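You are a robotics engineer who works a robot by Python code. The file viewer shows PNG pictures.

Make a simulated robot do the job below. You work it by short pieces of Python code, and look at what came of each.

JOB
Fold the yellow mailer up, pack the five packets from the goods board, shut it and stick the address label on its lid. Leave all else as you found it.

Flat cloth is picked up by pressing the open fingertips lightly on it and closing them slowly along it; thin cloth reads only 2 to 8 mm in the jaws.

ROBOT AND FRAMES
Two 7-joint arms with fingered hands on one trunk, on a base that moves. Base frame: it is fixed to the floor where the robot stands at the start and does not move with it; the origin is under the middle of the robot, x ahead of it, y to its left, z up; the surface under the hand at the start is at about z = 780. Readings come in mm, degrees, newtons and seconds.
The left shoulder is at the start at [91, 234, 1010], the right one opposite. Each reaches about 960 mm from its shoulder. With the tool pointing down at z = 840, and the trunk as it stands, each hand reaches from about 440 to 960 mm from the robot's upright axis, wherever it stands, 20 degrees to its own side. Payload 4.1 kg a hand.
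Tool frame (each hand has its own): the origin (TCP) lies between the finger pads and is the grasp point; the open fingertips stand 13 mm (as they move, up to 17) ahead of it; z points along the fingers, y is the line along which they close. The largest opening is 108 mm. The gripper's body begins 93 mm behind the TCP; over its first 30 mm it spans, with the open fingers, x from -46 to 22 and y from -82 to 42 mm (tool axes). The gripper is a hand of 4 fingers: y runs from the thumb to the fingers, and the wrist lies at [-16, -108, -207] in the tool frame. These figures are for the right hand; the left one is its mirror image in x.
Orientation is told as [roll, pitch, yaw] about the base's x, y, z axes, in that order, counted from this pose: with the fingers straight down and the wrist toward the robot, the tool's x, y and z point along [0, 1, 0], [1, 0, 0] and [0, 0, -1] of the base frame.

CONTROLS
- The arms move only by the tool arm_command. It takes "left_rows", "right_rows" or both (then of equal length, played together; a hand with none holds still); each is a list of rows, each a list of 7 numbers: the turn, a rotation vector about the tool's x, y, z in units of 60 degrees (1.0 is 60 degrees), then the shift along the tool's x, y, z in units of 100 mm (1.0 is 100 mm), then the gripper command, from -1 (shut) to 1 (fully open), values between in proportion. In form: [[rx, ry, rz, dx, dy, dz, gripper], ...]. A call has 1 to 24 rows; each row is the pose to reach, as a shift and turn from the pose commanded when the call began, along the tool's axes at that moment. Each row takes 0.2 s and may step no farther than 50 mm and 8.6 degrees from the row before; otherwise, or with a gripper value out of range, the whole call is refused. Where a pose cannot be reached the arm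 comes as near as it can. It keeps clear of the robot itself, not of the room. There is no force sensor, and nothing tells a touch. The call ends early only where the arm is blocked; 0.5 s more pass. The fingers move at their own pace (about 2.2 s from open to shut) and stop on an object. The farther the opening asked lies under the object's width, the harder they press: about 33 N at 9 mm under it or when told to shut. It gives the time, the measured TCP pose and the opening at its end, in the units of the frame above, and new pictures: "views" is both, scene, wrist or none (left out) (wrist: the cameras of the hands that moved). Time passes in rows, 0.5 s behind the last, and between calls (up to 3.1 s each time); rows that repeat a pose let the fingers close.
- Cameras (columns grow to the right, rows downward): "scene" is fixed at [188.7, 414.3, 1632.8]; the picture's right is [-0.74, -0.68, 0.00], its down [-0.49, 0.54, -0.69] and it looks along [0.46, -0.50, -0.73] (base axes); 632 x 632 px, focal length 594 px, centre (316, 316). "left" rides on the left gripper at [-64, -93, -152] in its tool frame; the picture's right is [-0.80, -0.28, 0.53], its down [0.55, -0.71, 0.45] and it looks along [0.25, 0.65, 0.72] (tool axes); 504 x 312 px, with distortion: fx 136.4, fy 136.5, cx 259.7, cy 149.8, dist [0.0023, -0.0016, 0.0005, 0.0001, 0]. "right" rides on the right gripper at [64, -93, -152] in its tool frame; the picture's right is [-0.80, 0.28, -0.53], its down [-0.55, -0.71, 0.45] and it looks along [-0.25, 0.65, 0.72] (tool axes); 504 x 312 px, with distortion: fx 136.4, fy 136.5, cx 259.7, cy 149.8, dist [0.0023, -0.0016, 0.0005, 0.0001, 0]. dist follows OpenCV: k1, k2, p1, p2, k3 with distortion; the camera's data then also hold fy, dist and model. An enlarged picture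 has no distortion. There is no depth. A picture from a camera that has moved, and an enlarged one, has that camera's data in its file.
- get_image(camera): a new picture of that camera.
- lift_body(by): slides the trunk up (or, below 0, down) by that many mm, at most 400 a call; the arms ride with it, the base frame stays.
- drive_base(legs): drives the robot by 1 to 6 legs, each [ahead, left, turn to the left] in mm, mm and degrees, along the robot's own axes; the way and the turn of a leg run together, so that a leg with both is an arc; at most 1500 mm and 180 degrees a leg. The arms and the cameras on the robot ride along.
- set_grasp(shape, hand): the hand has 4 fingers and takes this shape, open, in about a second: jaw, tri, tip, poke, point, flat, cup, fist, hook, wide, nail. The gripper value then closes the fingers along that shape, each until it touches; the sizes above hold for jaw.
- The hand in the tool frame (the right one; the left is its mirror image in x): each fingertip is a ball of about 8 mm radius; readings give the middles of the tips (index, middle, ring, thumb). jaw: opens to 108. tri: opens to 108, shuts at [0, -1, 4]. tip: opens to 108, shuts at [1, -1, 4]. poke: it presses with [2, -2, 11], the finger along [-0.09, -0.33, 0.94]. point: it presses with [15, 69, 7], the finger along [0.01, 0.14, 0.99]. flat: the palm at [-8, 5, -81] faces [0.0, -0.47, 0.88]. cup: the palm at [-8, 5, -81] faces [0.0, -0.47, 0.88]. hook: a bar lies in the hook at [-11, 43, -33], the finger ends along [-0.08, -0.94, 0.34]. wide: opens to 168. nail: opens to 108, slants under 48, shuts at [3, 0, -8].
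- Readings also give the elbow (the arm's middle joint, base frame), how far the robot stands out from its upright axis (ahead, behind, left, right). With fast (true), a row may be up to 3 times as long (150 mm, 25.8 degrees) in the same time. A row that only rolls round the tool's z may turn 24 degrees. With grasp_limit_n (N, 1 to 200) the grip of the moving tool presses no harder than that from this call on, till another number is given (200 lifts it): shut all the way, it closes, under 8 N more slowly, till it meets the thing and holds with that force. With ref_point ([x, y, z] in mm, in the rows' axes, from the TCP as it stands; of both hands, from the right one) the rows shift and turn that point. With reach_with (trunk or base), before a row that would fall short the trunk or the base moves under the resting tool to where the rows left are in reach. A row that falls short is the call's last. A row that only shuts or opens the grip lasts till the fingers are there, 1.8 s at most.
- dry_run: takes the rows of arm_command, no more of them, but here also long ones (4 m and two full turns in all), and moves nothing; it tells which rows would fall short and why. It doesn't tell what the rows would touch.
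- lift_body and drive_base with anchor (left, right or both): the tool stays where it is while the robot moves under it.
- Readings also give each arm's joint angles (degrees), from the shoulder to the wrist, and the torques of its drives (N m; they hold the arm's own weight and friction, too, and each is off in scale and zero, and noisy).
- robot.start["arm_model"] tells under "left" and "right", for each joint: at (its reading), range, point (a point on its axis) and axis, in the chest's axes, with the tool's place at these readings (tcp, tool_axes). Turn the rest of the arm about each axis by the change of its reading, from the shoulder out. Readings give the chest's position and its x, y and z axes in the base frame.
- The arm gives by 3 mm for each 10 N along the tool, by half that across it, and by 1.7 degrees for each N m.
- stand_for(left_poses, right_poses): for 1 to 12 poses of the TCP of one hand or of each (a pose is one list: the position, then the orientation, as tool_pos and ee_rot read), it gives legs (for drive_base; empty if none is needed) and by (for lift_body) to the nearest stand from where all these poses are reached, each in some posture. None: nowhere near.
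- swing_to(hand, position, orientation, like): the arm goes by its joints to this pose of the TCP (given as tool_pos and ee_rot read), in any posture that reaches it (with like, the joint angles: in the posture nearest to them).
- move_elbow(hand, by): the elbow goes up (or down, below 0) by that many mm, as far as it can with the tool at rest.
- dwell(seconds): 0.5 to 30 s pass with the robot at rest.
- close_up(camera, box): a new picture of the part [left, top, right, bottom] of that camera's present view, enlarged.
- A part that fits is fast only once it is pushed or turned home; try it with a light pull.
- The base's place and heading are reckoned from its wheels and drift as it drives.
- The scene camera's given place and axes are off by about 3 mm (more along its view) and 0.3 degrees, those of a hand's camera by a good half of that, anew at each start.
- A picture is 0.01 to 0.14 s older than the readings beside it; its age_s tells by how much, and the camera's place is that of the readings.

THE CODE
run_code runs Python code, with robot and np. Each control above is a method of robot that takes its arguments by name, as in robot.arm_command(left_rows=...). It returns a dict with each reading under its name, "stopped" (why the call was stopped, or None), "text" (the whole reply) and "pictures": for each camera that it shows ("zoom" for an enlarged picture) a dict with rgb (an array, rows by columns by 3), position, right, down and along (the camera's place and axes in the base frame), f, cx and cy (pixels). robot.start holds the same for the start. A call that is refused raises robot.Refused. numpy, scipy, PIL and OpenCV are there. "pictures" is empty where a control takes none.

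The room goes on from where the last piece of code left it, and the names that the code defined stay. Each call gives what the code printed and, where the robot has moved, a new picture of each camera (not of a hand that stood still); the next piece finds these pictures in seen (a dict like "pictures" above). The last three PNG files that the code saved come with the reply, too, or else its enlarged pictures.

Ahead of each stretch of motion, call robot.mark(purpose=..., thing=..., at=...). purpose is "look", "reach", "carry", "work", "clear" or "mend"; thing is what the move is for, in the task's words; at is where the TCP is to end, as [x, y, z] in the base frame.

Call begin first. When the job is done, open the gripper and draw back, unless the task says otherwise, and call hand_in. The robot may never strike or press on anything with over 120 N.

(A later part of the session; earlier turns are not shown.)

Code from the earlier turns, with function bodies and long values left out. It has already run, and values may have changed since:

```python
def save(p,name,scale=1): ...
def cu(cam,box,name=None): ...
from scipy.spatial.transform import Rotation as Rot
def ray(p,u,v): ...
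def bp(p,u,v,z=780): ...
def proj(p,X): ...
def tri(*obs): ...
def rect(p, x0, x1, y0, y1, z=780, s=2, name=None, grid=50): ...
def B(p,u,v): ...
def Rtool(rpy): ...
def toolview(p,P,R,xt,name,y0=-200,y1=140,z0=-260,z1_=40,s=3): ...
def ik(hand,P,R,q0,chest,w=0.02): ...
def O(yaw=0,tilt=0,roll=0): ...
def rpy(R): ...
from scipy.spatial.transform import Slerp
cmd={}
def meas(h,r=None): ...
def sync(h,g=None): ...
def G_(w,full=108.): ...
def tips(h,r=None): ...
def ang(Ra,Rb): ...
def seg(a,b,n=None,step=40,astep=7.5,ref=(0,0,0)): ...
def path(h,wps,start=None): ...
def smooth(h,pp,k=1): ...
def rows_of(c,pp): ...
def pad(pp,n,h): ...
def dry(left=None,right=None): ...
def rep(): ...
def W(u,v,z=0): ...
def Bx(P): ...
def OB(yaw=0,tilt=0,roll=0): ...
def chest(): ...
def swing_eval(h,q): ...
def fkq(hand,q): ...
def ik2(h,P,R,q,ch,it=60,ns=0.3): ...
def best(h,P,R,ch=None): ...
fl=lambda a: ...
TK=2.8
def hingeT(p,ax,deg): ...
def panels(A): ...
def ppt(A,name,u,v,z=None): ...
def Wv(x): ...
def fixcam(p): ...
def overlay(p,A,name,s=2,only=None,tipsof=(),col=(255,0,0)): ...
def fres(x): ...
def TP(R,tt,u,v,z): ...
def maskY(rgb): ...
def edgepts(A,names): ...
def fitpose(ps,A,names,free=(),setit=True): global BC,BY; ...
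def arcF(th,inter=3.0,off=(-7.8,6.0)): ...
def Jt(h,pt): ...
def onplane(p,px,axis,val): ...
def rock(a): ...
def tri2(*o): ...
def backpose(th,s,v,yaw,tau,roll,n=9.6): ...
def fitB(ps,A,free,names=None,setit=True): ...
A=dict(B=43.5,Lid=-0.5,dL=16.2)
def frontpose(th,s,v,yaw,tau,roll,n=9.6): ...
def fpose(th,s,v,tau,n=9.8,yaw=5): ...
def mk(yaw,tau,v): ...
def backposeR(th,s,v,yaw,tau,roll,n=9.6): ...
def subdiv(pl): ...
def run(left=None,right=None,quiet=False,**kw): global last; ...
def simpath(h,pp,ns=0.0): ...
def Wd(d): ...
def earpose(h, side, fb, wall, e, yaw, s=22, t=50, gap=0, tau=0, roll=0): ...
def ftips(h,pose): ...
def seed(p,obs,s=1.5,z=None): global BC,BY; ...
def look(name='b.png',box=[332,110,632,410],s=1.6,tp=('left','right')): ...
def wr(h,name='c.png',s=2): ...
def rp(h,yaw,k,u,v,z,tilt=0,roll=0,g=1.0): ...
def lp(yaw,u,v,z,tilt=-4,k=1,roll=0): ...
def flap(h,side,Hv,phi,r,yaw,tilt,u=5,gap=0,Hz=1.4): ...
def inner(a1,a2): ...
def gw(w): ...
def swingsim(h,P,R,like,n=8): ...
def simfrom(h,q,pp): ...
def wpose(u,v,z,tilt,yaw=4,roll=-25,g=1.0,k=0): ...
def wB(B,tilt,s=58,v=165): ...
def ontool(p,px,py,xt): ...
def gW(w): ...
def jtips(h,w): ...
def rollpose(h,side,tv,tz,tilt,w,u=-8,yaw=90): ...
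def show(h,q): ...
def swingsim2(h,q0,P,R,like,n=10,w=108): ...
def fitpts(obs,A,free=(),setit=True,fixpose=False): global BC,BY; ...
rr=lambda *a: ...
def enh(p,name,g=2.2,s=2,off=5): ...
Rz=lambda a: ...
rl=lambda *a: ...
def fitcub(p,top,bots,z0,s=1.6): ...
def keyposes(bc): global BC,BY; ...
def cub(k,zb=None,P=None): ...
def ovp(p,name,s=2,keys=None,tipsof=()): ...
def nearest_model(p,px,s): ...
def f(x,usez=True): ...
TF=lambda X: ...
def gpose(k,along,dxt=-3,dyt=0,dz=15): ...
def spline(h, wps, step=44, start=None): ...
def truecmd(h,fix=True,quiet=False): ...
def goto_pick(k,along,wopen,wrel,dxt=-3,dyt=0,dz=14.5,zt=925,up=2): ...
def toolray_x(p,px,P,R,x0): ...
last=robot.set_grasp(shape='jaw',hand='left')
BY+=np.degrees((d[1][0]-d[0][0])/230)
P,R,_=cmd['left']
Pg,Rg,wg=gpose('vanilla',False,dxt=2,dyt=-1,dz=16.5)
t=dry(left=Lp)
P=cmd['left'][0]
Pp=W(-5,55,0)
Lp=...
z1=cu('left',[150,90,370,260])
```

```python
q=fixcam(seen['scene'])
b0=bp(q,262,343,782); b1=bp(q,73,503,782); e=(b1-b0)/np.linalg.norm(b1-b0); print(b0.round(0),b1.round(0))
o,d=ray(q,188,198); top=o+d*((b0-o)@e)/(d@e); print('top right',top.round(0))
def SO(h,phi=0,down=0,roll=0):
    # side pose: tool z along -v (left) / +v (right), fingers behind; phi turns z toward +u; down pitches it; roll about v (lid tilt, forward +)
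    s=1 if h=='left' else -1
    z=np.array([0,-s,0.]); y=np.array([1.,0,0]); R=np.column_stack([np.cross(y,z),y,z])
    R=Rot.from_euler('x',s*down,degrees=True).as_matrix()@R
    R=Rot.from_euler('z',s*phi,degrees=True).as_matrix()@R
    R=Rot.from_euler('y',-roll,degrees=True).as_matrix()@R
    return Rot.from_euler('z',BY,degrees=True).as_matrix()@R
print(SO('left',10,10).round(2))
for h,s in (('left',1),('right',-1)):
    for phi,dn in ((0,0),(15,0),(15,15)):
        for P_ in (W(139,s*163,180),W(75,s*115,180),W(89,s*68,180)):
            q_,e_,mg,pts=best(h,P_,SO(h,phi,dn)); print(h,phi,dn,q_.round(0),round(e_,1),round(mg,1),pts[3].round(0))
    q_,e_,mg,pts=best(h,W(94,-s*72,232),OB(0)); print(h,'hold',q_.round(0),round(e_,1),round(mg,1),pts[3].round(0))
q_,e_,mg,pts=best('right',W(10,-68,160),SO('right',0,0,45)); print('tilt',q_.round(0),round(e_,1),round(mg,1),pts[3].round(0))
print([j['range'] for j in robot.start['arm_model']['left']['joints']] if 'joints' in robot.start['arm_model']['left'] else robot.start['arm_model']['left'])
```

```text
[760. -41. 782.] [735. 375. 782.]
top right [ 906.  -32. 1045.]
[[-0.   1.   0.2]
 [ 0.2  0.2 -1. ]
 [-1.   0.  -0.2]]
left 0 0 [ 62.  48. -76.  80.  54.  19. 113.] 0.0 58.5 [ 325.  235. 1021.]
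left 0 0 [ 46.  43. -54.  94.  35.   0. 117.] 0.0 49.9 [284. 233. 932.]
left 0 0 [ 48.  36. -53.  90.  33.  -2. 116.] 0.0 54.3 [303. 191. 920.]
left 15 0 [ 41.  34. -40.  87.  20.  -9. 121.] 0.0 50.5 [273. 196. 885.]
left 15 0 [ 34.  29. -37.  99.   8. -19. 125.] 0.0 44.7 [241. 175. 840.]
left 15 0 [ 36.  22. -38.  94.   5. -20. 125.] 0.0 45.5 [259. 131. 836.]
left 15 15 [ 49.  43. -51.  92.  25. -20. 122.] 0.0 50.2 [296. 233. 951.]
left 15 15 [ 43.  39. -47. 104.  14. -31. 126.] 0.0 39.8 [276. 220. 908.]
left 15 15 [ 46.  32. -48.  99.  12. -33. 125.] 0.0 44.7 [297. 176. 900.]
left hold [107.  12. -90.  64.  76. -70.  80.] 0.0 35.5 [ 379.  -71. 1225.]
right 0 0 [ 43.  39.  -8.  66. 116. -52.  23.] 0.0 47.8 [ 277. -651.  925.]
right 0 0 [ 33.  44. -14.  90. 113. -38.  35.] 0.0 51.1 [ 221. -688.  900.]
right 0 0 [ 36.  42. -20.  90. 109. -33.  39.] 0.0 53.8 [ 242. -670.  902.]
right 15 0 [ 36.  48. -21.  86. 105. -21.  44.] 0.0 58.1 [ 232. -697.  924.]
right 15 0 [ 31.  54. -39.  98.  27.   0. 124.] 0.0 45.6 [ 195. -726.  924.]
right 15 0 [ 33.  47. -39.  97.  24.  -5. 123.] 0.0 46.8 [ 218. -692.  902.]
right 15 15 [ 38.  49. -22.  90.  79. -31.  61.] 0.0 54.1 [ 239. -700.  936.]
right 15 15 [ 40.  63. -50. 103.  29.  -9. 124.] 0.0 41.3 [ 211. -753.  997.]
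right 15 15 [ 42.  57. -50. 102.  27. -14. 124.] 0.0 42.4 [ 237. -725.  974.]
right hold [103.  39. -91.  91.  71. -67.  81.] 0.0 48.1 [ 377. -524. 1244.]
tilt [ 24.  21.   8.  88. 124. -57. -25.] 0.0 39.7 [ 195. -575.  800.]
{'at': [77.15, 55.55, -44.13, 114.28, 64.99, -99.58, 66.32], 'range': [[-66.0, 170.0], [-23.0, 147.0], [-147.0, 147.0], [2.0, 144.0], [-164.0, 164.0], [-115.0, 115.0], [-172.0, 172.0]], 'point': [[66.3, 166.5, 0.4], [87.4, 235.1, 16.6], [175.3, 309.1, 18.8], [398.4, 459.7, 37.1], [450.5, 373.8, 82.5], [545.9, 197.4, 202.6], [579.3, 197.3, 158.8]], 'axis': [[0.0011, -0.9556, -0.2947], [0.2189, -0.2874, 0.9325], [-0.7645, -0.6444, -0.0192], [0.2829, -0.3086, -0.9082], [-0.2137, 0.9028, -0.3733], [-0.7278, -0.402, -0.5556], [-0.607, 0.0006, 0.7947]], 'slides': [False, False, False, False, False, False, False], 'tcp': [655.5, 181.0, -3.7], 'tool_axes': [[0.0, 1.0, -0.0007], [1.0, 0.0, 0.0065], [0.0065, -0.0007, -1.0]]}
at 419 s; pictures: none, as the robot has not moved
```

```python
def tipP(h,X,R,w,i=3): return np.asarray(X,float)-R@jtips(h,w)[i]
RL=SO('left',8,10); WF=68
P,R,_=cmd['left']
L0=[P,R,gw(44)]
Ppre=tipP('left',W(98,212,178),RL,WF)
Lp=spline('left',[([P[0],P[1],905],None,None,20),([590,-150,945],Slerp([0,1],Rot.from_matrix([R,RL]))(0.35).as_matrix(),gw(55),40),([650,-70,960],Slerp([0,1],Rot.from_matrix([R,RL]))(0.8).as_matrix(),gw(WF),40),(Ppre,RL,gw(WF))],start=L0)
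Pr=W(97,72,320)
Rp=spline('right',[([540,-600,1085],O(28),None,60),([650,-380,1110],O(5),gw(56),60),(Pr,OB(0),gw(56))])
print(len(Lp),len(Rp),Ppre)
print(simpath('left',Lp)); print(simpath('right',Rp)[::2])
for r_ in Lp: 
    X=Bx(r_[0]+jtips('left',(r_[2]+1)*54)@r_[1].T); print(X[0].round(0),X[2].round(0),X[3].round(0),'wrist',(r_[0]+r_[1]@[16,-108,-207]).round(0))
dry(left=Lp,right=Rp)
```

```text
14 15 [725.6 -78.7 962.2]
[[ 101.   32. -107.  107.   55.  -64.  111.    0.  391.   72. 1216.]
 [ 104.   35. -105.  109.   59.  -64.  109.    0.  382.   84. 1242.]
 [ 102.   42. -104.  113.   54.  -59.  112.    0.  373.  130. 1236.]
 [  99.   49. -102.  116.   49.  -54.  115.    0.  358.  177. 1227.]
 [  95.   55. -100.  118.   44.  -48.  117.    0.  339.  219. 1214.]
 [  90.   60.  -98.  118.   40.  -42.  119.    0.  320.  253. 1198.]
 [  85.   64.  -95.  117.   36.  -35.  122.    0.  304.  278. 1178.]
 [  79.   66.  -91.  115.   32.  -27.  125.    0.  290.  297. 1155.]
 [  73.   67.  -86.  111.   28.  -20.  128.    0.  277.  310. 1129.]
 [  65.   67.  -79.  107.   24.  -14.  131.    0.  267.  318. 1097.]
 [  59.   64.  -72.  102.   22.   -8.  133.    0.  263.  317. 1063.]
 [  56.   59.  -68.   94.   23.   -2.  134.    0.  274.  299. 1032.]
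 [  55.   55.  -65.   87.   24.    3.  133.    0.  285.  281. 1012.]
 [  54.   53.  -64.   84.   25.    5.  133.    0.  290.  272. 1004.]]
[[  49.  105.  -43.  105.  126.  -59.  -33.    0.   56. -812. 1222.]
 [  58.   98.  -42.  110.  110.  -62.   -6.    0.   99. -809. 1204.]
 [  67.   87.  -44.  111.   95.  -69.   17.    0.  165. -792. 1189.]
 [  75.   76.  -48.  111.   83.  -76.   36.    0.  235. -754. 1182.]
 [  82.   64.  -54.  106.   74.  -82.   50.    0.  301. -697. 1184.]
 [  88.   52.  -58.   98.   68.  -87.   60.    0.  350. -626. 1191.]
 [  92.   40.  -62.   90.   65.  -88.   65.    0.  381. -552. 1195.]
 [  94.   34.  -63.   84.   64.  -88.   67.    0.  391. -511. 1197.]]
[24. 46. 82.] [25. 83. 86.] [-35.  57.  84.] wrist [ 474. -228. 1073.]
[ 25.  53. 121.] [ 25.  90. 125.] [-34.  64. 122.] wrist [ 475. -220. 1111.]
[ 28.  72. 134.] [ 28. 109. 133.] [-34.  83. 133.] wrist [ 474. -176. 1118.]
[ 32.  96. 146.] [ 31. 133. 140.] [-33. 106. 143.] wrist [ 474. -128. 1121.]
[ 37. 120. 157.] [ 36. 156. 146.] [-31. 130. 152.] wrist [ 474.  -81. 1120.]
[ 45. 143. 166.] [ 44. 177. 151.] [-26. 151. 159.] wrist [ 478.  -39. 1113.]
[ 55. 160. 171.] [ 54. 193. 153.] [-18. 167. 163.] wrist [ 484.   -3. 1102.]
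[ 68. 178. 176.] [ 67. 207. 153.] [ -8. 182. 167.] wrist [ 493.   31. 1087.]
[ 81. 194. 180.] [ 80. 221. 154.] [  2. 196. 169.] wrist [ 502.   61. 1069.]
[ 94. 207. 183.] [ 93. 230. 154.] [ 13. 207. 172.] wrist [ 511.   84. 1050.]
[112. 218. 186.] [111. 237. 154.] [ 29. 215. 174.] wrist [ 525.  103. 1029.]
[147. 222. 189.] [145. 237. 155.] [ 64. 217. 176.] wrist [ 557.  112. 1006.]
[171. 221. 190.] [169. 232. 155.] [ 88. 214. 178.] wrist [580. 111. 990.]
[181. 220. 191.] [180. 230. 155.] [ 98. 212. 178.] wrist [589. 110. 982.]
every row is in reach
left fingertips at the last pose, as now bent (base frame): [[746.0, -81.0, 970.0], [744.0, -79.0, 953.0], [741.0, -71.0, 935.0], [705.0, -84.0, 961.0]]
right fingertips at the last pose, as now bent (base frame): [[718.0, -217.0, 1096.0], [719.0, -236.0, 1096.0], [719.0, -254.0, 1100.0], [649.0, -229.0, 1097.0]]
at 419 s; pictures: scene
```

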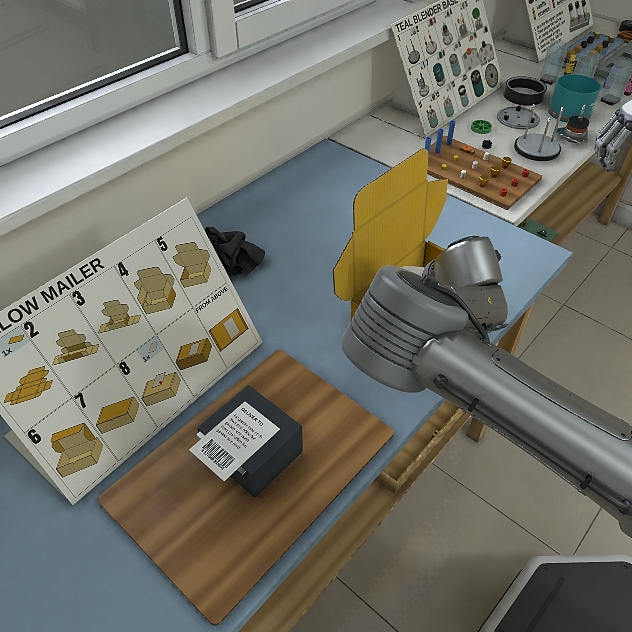

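```python
S_=Slerp([0,1],Rot.from_matrix([R,RL]))
Lp=spline('left',[([P[0],P[1],905],None,None,20),([565,-140,945],S_(0.35).as_matrix(),gw(50),40),([610,-62,960],S_(0.72).as_matrix(),gw(62),40),(Ppre,RL,gw(WF))],start=L0)
for r_ in Lp: 
    X=Bx(r_[0]+jtips('left',(r_[2]+1)*54)@r_[1].T); print(X[0].round(0),X[2].round(0),X[3].round(0),'wrist',(r_[0]+r_[1]@[16,-108,-207]).round(0))
Rp2=[list(cmd['right'])]*0+Rp
t=dry(left=Lp,right=Rp2)
```

```text
[24. 46. 83.] [25. 83. 87.] [-35.  57.  84.] wrist [ 474. -228. 1073.]
[ 23.  53. 121.] [ 24.  90. 125.] [-36.  64. 122.] wrist [ 473. -220. 1112.]
[ 21.  74. 134.] [ 21. 111. 133.] [-40.  85. 133.] wrist [ 467. -174. 1118.]
[ 17. 101. 145.] [ 17. 138. 140.] [-45. 111. 143.] wrist [ 460. -124. 1121.]
[ 15. 127. 156.] [ 14. 162. 146.] [-49. 136. 152.] wrist [ 454.  -76. 1119.]
[ 18. 150. 165.] [ 17. 185. 150.] [-48. 158. 159.] wrist [ 453.  -31. 1113.]
[ 26. 173. 172.] [ 25. 205. 153.] [-43. 179. 164.] wrist [ 457.    9. 1103.]
[ 38. 194. 177.] [ 37. 223. 155.] [-33. 198. 168.] wrist [ 465.   47. 1089.]
[ 54. 213. 182.] [ 52. 239. 156.] [-21. 215. 172.] wrist [ 476.   79. 1072.]
[ 74. 225. 186.] [ 72. 248. 156.] [ -4. 225. 174.] wrist [ 492.  102. 1052.]
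[104. 228. 188.] [103. 247. 156.] [ 25. 225. 176.] wrist [ 519.  113. 1030.]
[143. 224. 189.] [141. 239. 155.] [ 61. 219. 177.] wrist [ 554.  113. 1007.]
[169. 221. 190.] [168. 233. 155.] [ 87. 214. 178.] wrist [579. 111. 990.]
[181. 220. 191.] [180. 230. 155.] [ 98. 212. 178.] wrist [589. 110. 982.]
every row is in reach
left fingertips at the last pose, as now bent (base frame): [[746.0, -81.0, 970.0], [744.0, -79.0, 953.0], [741.0, -71.0, 935.0], [705.0, -84.0, 961.0]]
right fingertips at the last pose, as now bent (base frame): [[718.0, -217.0, 1096.0], [719.0, -236.0, 1096.0], [719.0, -254.0, 1100.0], [649.0, -229.0, 1097.0]]
at 419 s; pictures: scene
```

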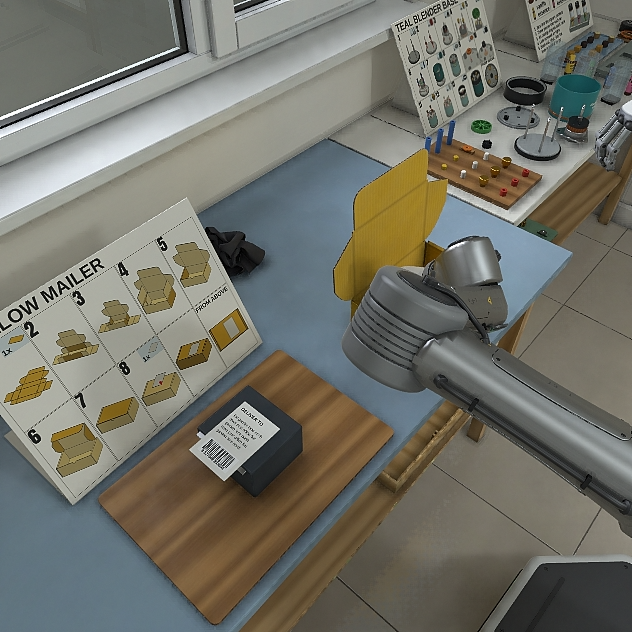

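```python
robot.mark(purpose='clear',thing='vanilla packet',at=P.round(0).tolist())
run(left=[L0],quiet=True); print(last['left_gripper_width'],last['left_fingertips'])
assert last['left_gripper_width']>39
robot.mark(purpose='reach',thing='left dust flap of the mailer',at=Ppre.round(0).tolist())
run(left=Lp,right=Rp2)
p=look('a.png',[300,110,560,390],1.6)
zl=robot.get_image(camera='left')['pictures']['left']; overlay(zl,A,'b.png',s=2.4,tipsof=['left','right'])
zr=robot.get_image(camera='right')['pictures']['right']; overlay(zr,A,'c.png',s=2.4,tipsof=['left','right'])
```

```text
41.8 [[-7.7, 28.8, 4.6], [8.6, 29.7, 4.9], [28.1, 29.7, -0.3], [2.4, -29.9, 2.9]]
t 424.1
  left [725.8 -78.  962.5] [-79.9  -0.1   8.2] err [0.2 0.7 0.3] 0.1 w 67.7 q [ 54.  53. -63.  85.  27.   4. 130.] elb [ 287.  274. 1009.]
     tips tool [[-9.9, 41.8, 4.5], [9.7, 40.4, 4.3], [27.6, 42.5, 0.9], [3.9, -42.6, 3.4]]
  right [ 683.8 -226.1 1099.2] [-0.1  0.   0.2] err [-0.3  0.3 -0.6] 0.1 w 55.0 q [ 95.  34. -64.  84.  64. -88.  67.] elb [ 384. -510. 1200.]
     tips tool [[8.7, 34.8, 3.9], [-9.9, 35.3, 4.2], [-27.8, 36.5, 0.0], [-3.0, -36.2, 3.3]]
at 424 s; pictures: scene, right, left, a.png, b.png, c.png
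```

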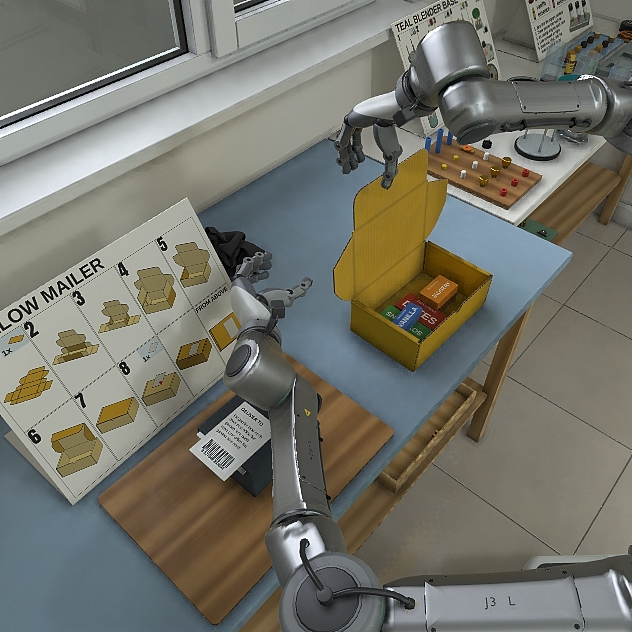

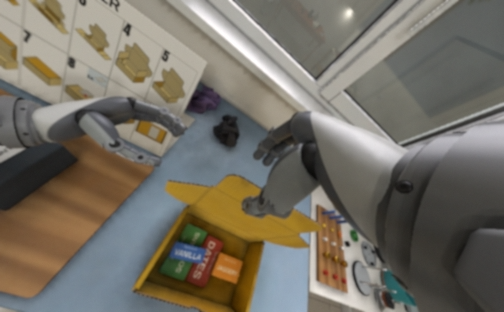

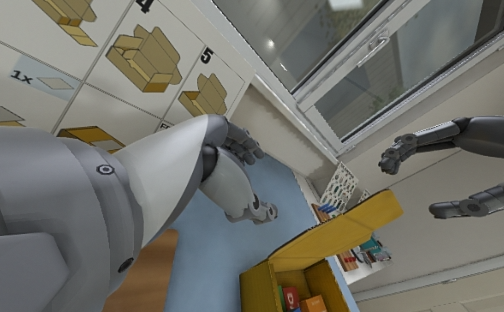

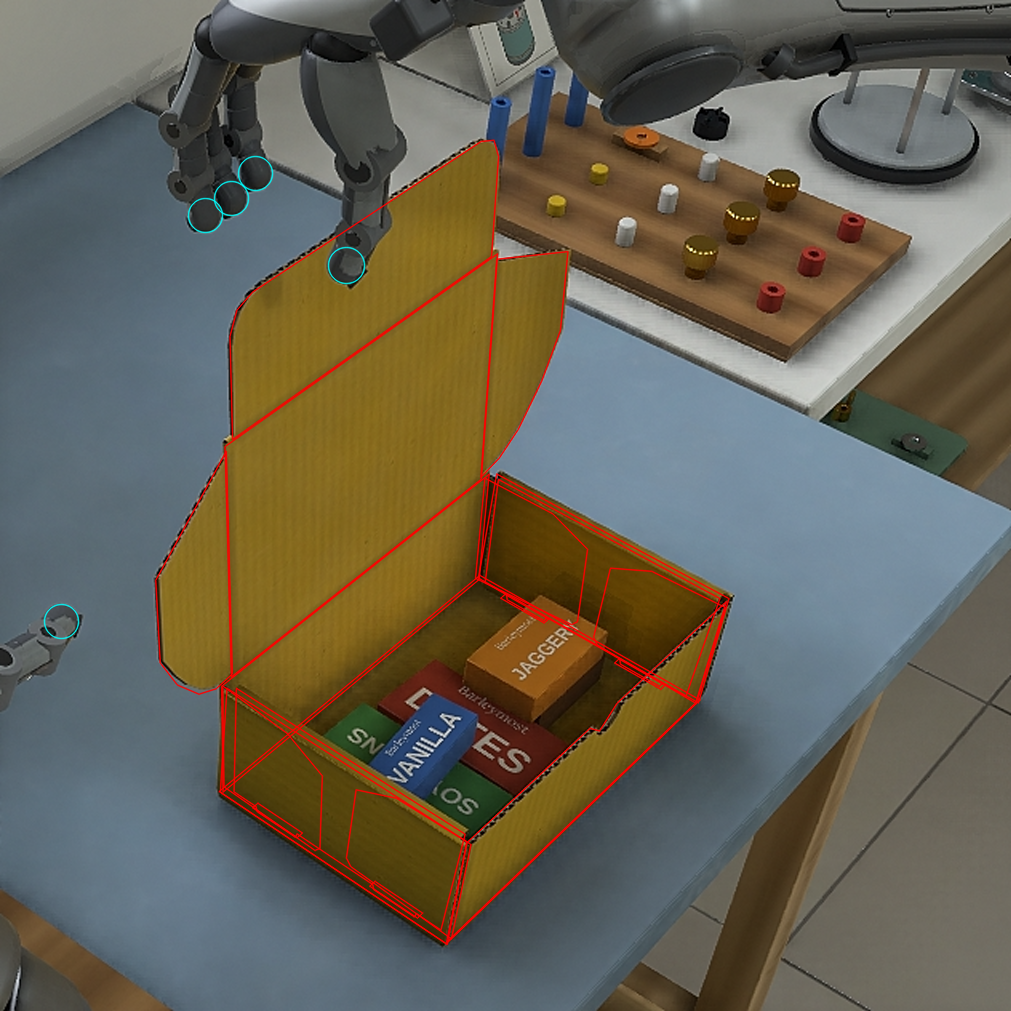

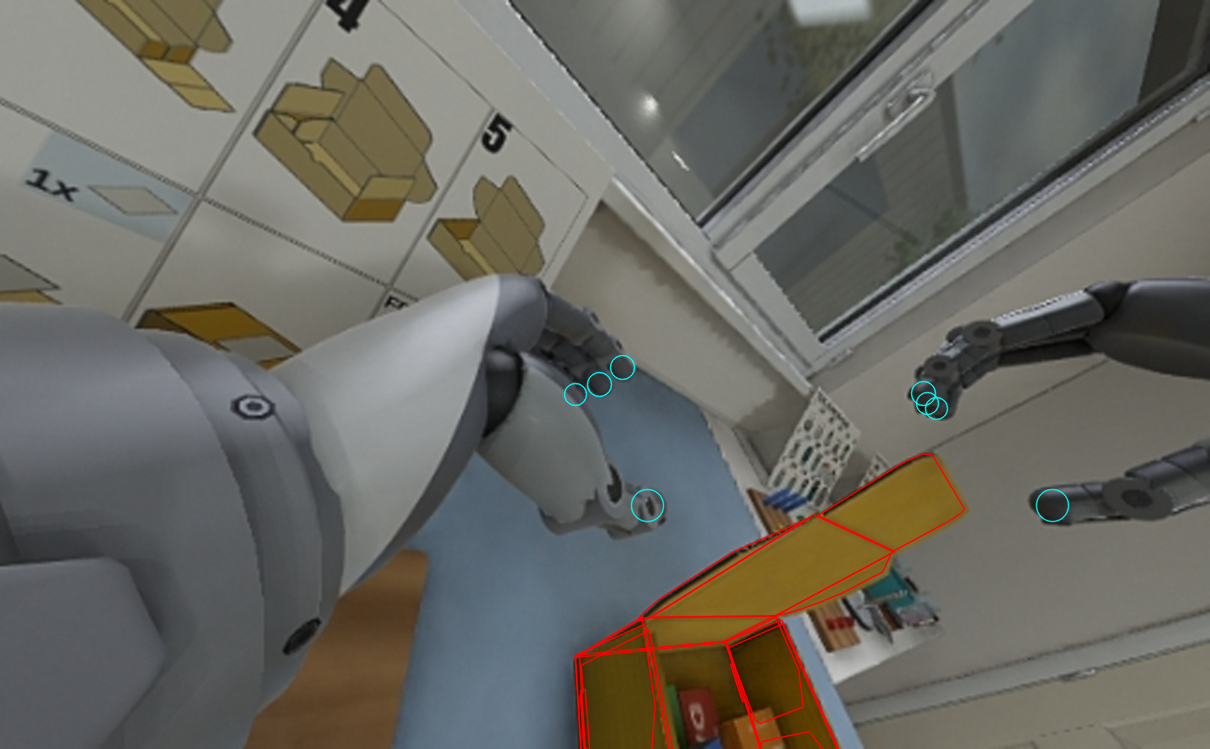

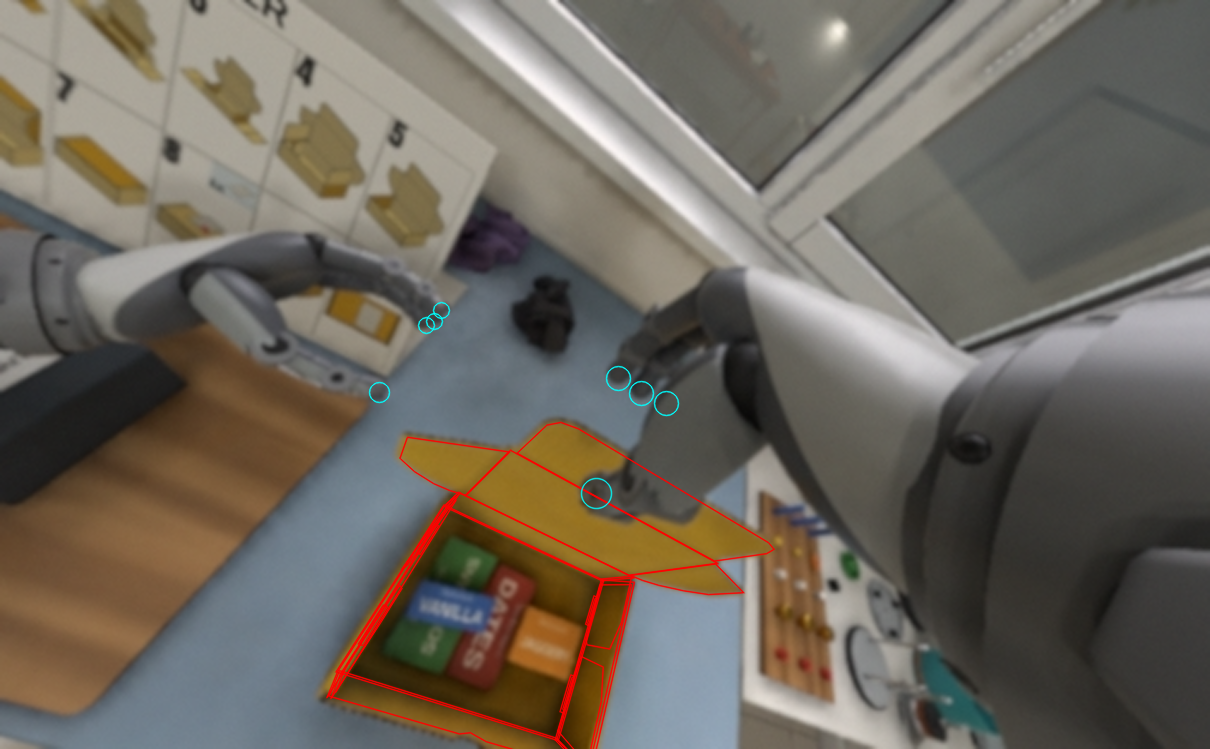

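```python
def PP(k,a,b,off=0,AA=None):
    # point on panel k at blank coords (a,b); off = distance from mid-plane toward the inner face
    return (panels(AA or A)[k][0]@np.array([a,b,TK/2+off,1]))[:3]
print(PP('Lid',296,0),PP('T',312,72),PP('T',368,72),PP('Lid',153,0),PP('Lid',252,0),PP('dL',252,175))
def fl(side,th,r,off=-9.6,s=98,AA=None):
    a=dict(AA or A); k='dL' if side>0 else 'dR'; a[k]=th
    return PP(k,153+s,side*(106.3+r),off,a)
Pr=Wv(PP('T',312.5,72))+[0.5,0,0]
Rp=path('right',[(Pr+[1,0,30],OB(0),gw(40),dict(n=2)),(Pr,OB(0),gw(30),dict(n=2))])
X0=fl(1,0,54)
Lp=path('left',[(tipP('left',Wv(X0),RL,WF),RL,gw(WF),dict(n=4))])
print(X0,Pr)
t=dry(left=Lp,right=Rp); assert 'every row' in t
robot.mark(purpose='reach',thing='tuck flap and left dust flap of the mailer',at=Pr.round(0).tolist())
run(left=Lp,right=Rp,quiet=True)
run(right=[[Pr,OB(0),-1]],grasp_limit_n=200)
p=look('a.png',[300,110,560,390],1.6)
zl=cu('left',[220,170,420,300]); overlay(zl,A,'b.png',s=2.4,tipsof=['left','right'])
```

```text
[ 93.3   0.  221.4] [ 94.7  72.  237.3] [ 99.6  72.  293.1] [80.7  0.  78.9] [ 89.4   0.  177.5] [ 75.2 173.5 178.8]
[ 98.9 160.3 175.7] [ 682.4 -226.5 1017.6]
every row is in reach
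left fingertips at the last pose, as now bent (base frame): [[769.0, -129.0, 968.0], [768.0, -126.0, 949.0], [768.0, -119.0, 932.0], [685.0, -138.0, 956.0]]
right fingertips at the last pose, as now bent (base frame): [[717.0, -217.0, 1014.0], [717.0, -236.0, 1014.0], [718.0, -254.0, 1018.0], [646.0, -229.0, 1015.0]]
t 426.8
  left [ 727.3 -130.5  960.1] [-79.8  -0.1   8.3] err [ 0.6 -0.1  0.2] 0.2 w 67.7 q [ 54.  47. -60.  86.  26.  -2. 128.] elb [302. 244. 985.]
     tips tool [[-9.9, 41.8, 4.5], [9.7, 40.4, 4.3], [27.6, 42.5, 0.9], [3.9, -42.6, 3.4]]
  right [ 683.  -227.6 1018.2] [-0.1  0.   0.2] err [ 0.6 -1.1  0.6] 0.1 w 0.0 q [ 88.  34. -67.  89.  58. -84.  72.] elb [ 384. -526. 1152.]
     tips tool [[10.0, 5.4, 3.9], [-10.0, 5.4, 3.8], [-27.2, 6.3, 1.1], [1.4, -9.6, 2.7]]
at 427 s; pictures: scene, right, left, a.png, b.png
```

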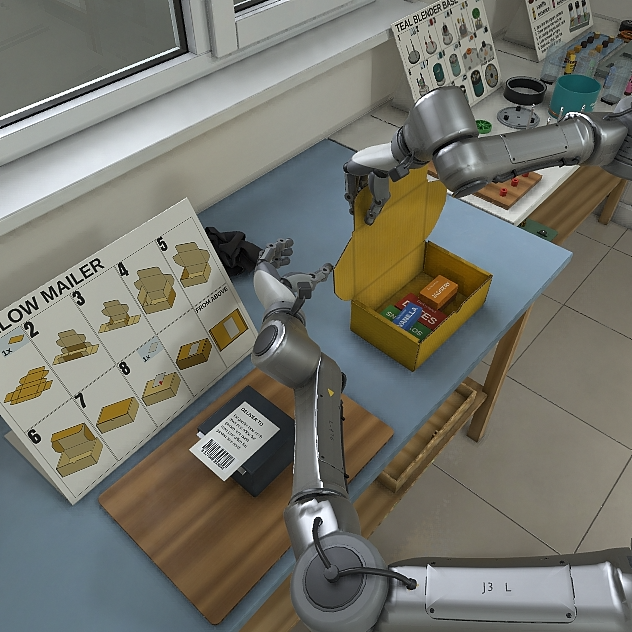

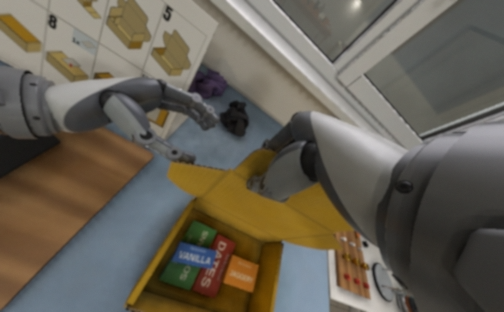

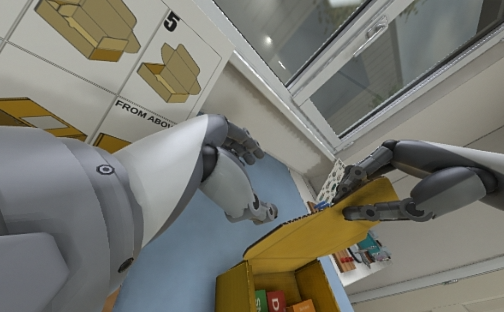

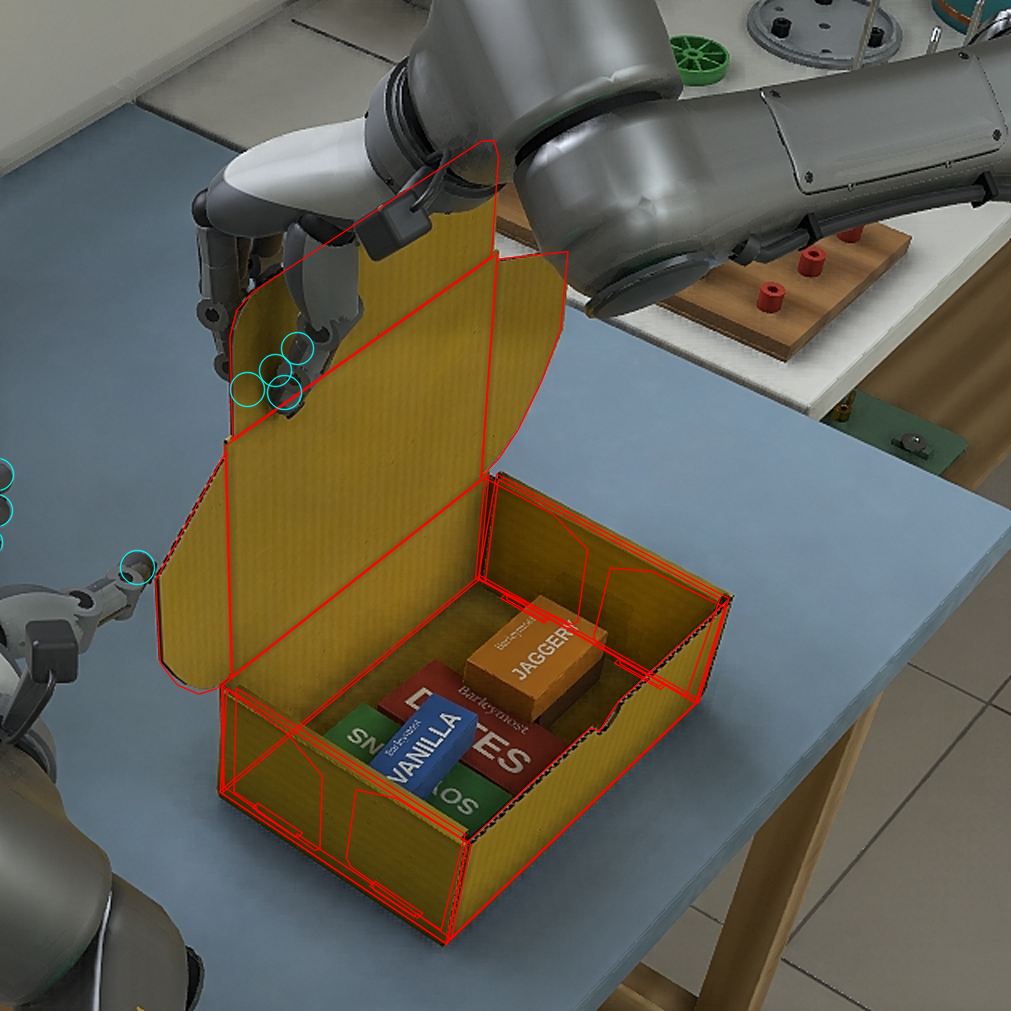

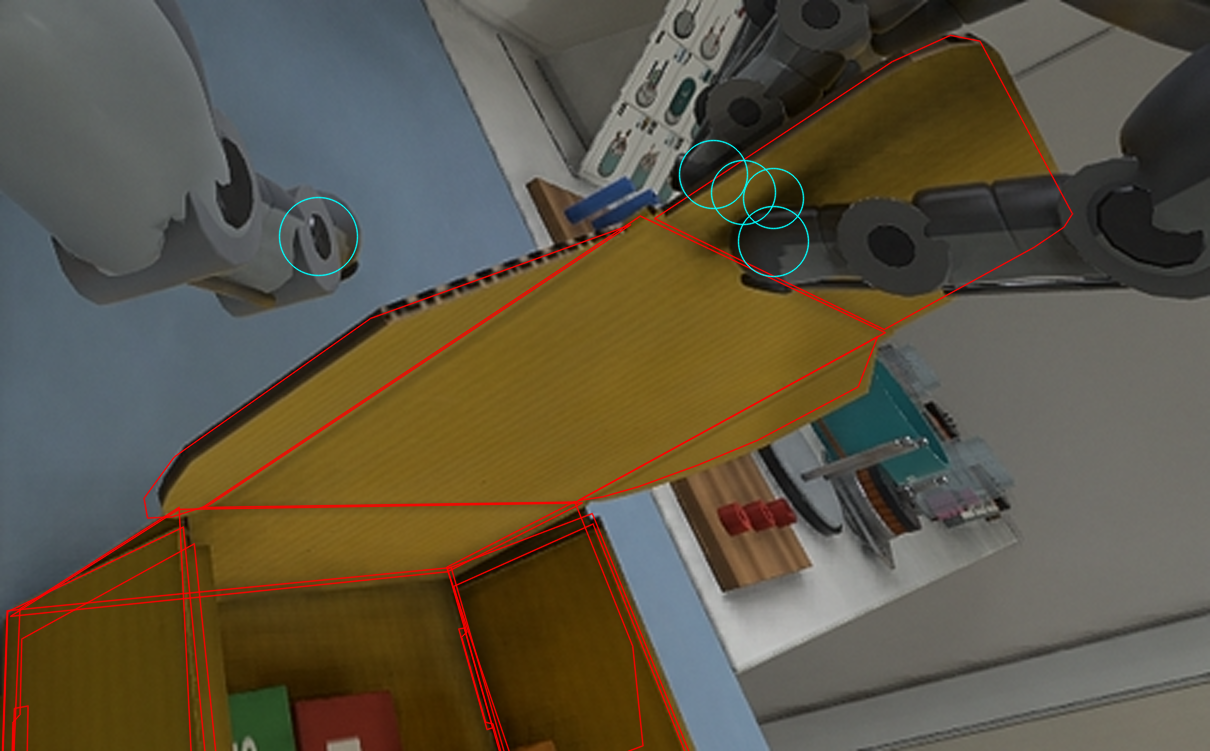

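```python
Pr=cmd['right'][0].copy()
ths=[9,17,25,33,41,50,60,72]
Lp=[[tipP('left',Wv(fl(1,t_,54)),RL,WF),RL,gw(WF)] for t_ in ths]
Rp=[[Pr+[0,0,-1.5],OB(0),-1]]
robot.mark(purpose='work',thing='left dust flap of the mailer',at=tipP('left',Wv(fl(1,145,54)),RL,WF).round(0).tolist())
run(left=Lp,right=Rp)
A['dL']=72
p=look('a.png',[300,110,560,390],1.6)
zr=cu('right',[110,130,350,312]); overlay(zr,A,'b.png',s=2.4,tipsof=['left','right'])
```

```text
t 428.9
  left [ 670.2 -157.8  966.9] [-79.7  -0.2   8.3] err [1.1 1.  1.9] 0.4 w 70.7 q [ 46.  47. -53.  99.  17. -13. 132.] elb [275. 254. 952.]
     tips tool [[-9.9, 41.8, 4.5], [9.7, 40.4, 4.3], [27.6, 42.5, 0.9], [5.7, -43.0, 3.1]]
  right [ 683.4 -227.4 1018. ] [0.1 0.  0.5] err [ 1.  -0.9  1.9] 0.3 w 0.0 q [ 88.  34. -67.  89.  58. -84.  71.] elb [ 387. -526. 1153.]
     tips tool [[8.7, 4.0, 4.2], [-11.7, 4.2, 4.3], [-26.5, 5.2, -0.5], [1.4, -9.6, 2.7]]
at 429 s; pictures: scene, left, a.png, b.png
```

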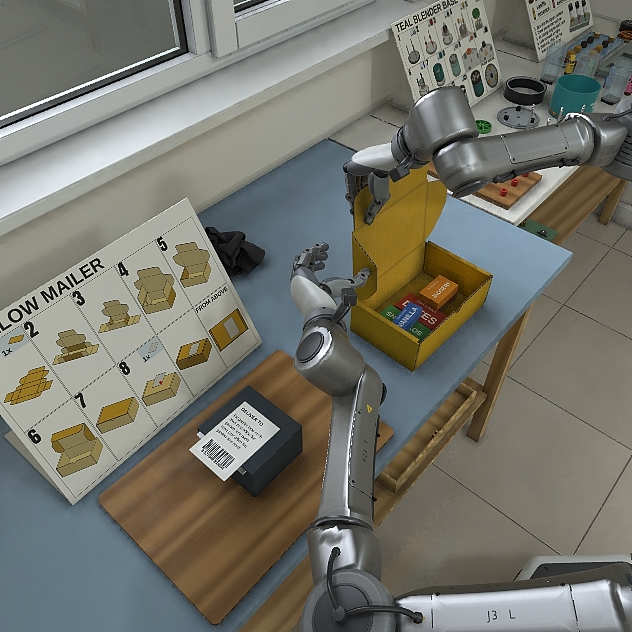

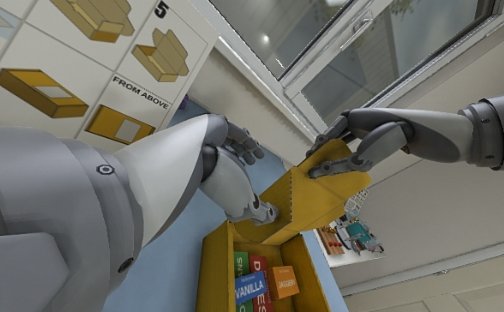

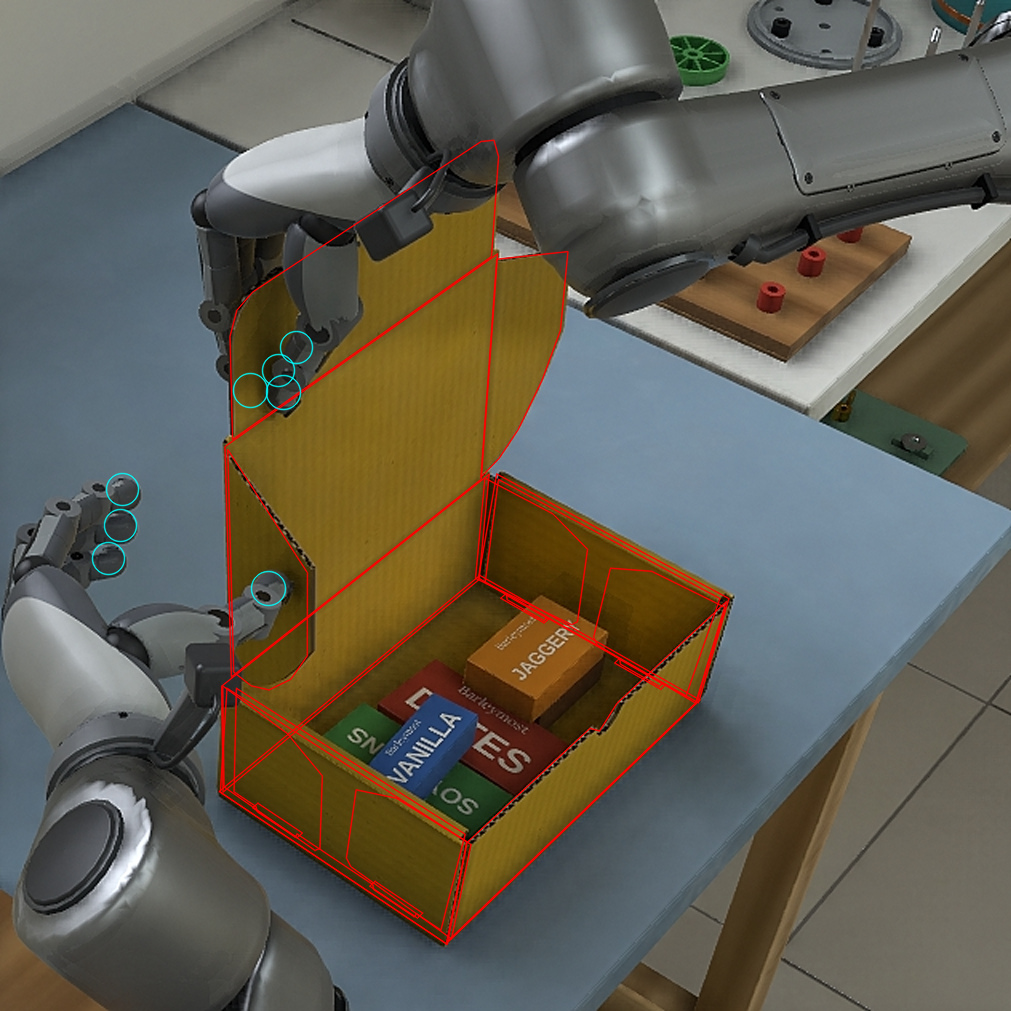

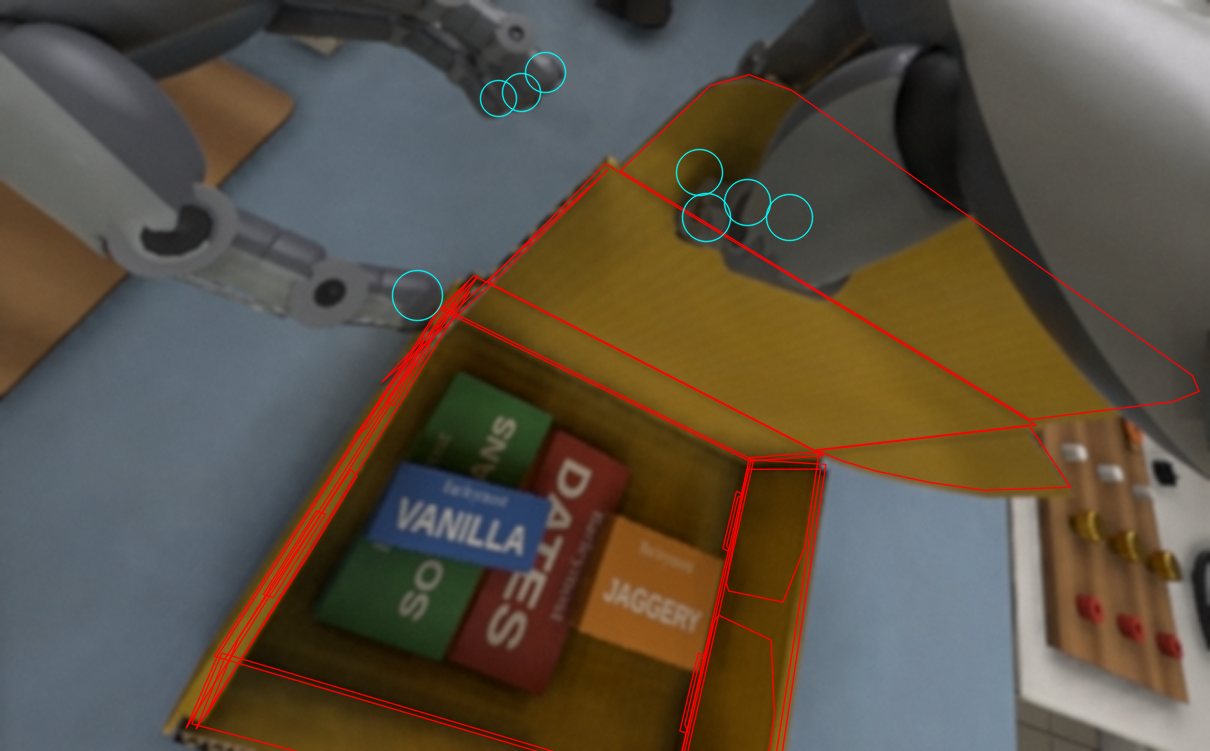

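```python
ths=[86,100,114,128,140,145]
Lp=[[tipP('left',Wv(fl(1,t_,54)),RL,WF),RL,gw(WF)] for t_ in ths]
print(Bx(Lp[-1][0]), PP('Lid',251,70))
Pf=Lp[-1][0].copy(); X=Bx(Pf); X[0]=PP('Lid',251,70)[0]-2.5; Pf=Wv(X); Lp[-1][0]=Pf
Lp+=[[Pf,RL,gw(WF-8)],[Pf,RL,gw(8)]]
t=dry(left=Lp); assert 'every row' in t
run(left=Lp,grasp_limit_n=10)
A['dL']=170
p=look('a.png',[300,110,560,390],1.6)
zr=cu('right',[110,130,350,312]); overlay(zr,A,'b.png',s=2.4,tipsof=['left','right'])
```

```text
[ 91.8  75.1 184.4] [ 89.3  70.  176.5]
every row is in reach
left fingertips at the last pose, as now bent (base frame): [[716.0, -222.0, 972.0], [715.0, -219.0, 954.0], [715.0, -212.0, 937.0], [632.0, -231.0, 959.0]]
t 436.6
  left [ 674.4 -224.7  963.8] [-79.7  -0.2   8.3] err [ 0.5 -1.3 -0.4] 0.4 w 15.5 q [ 48.  38. -53.  96.  13. -18. 132.] elb [298. 205. 931.]
     tips tool [[-8.2, 10.8, 2.8], [9.8, 13.5, 2.5], [27.4, 11.6, -0.1], [-0.5, -11.3, 0.2]]
  right [ 683.3 -227.  1016.8] [0.2 0.  0.5] err [ 0.9 -0.5  0.7] 0.3 w 0.0 q [ 88.  34. -67.  89.  58. -84.  71.] elb [ 384. -526. 1150.]
     tips tool [[10.2, 4.0, 4.3], [-9.0, 4.6, 3.8], [-26.5, 5.2, -0.5], [0.9, -7.8, 2.1]]
at 437 s; pictures: scene, left, a.png, b.png
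```

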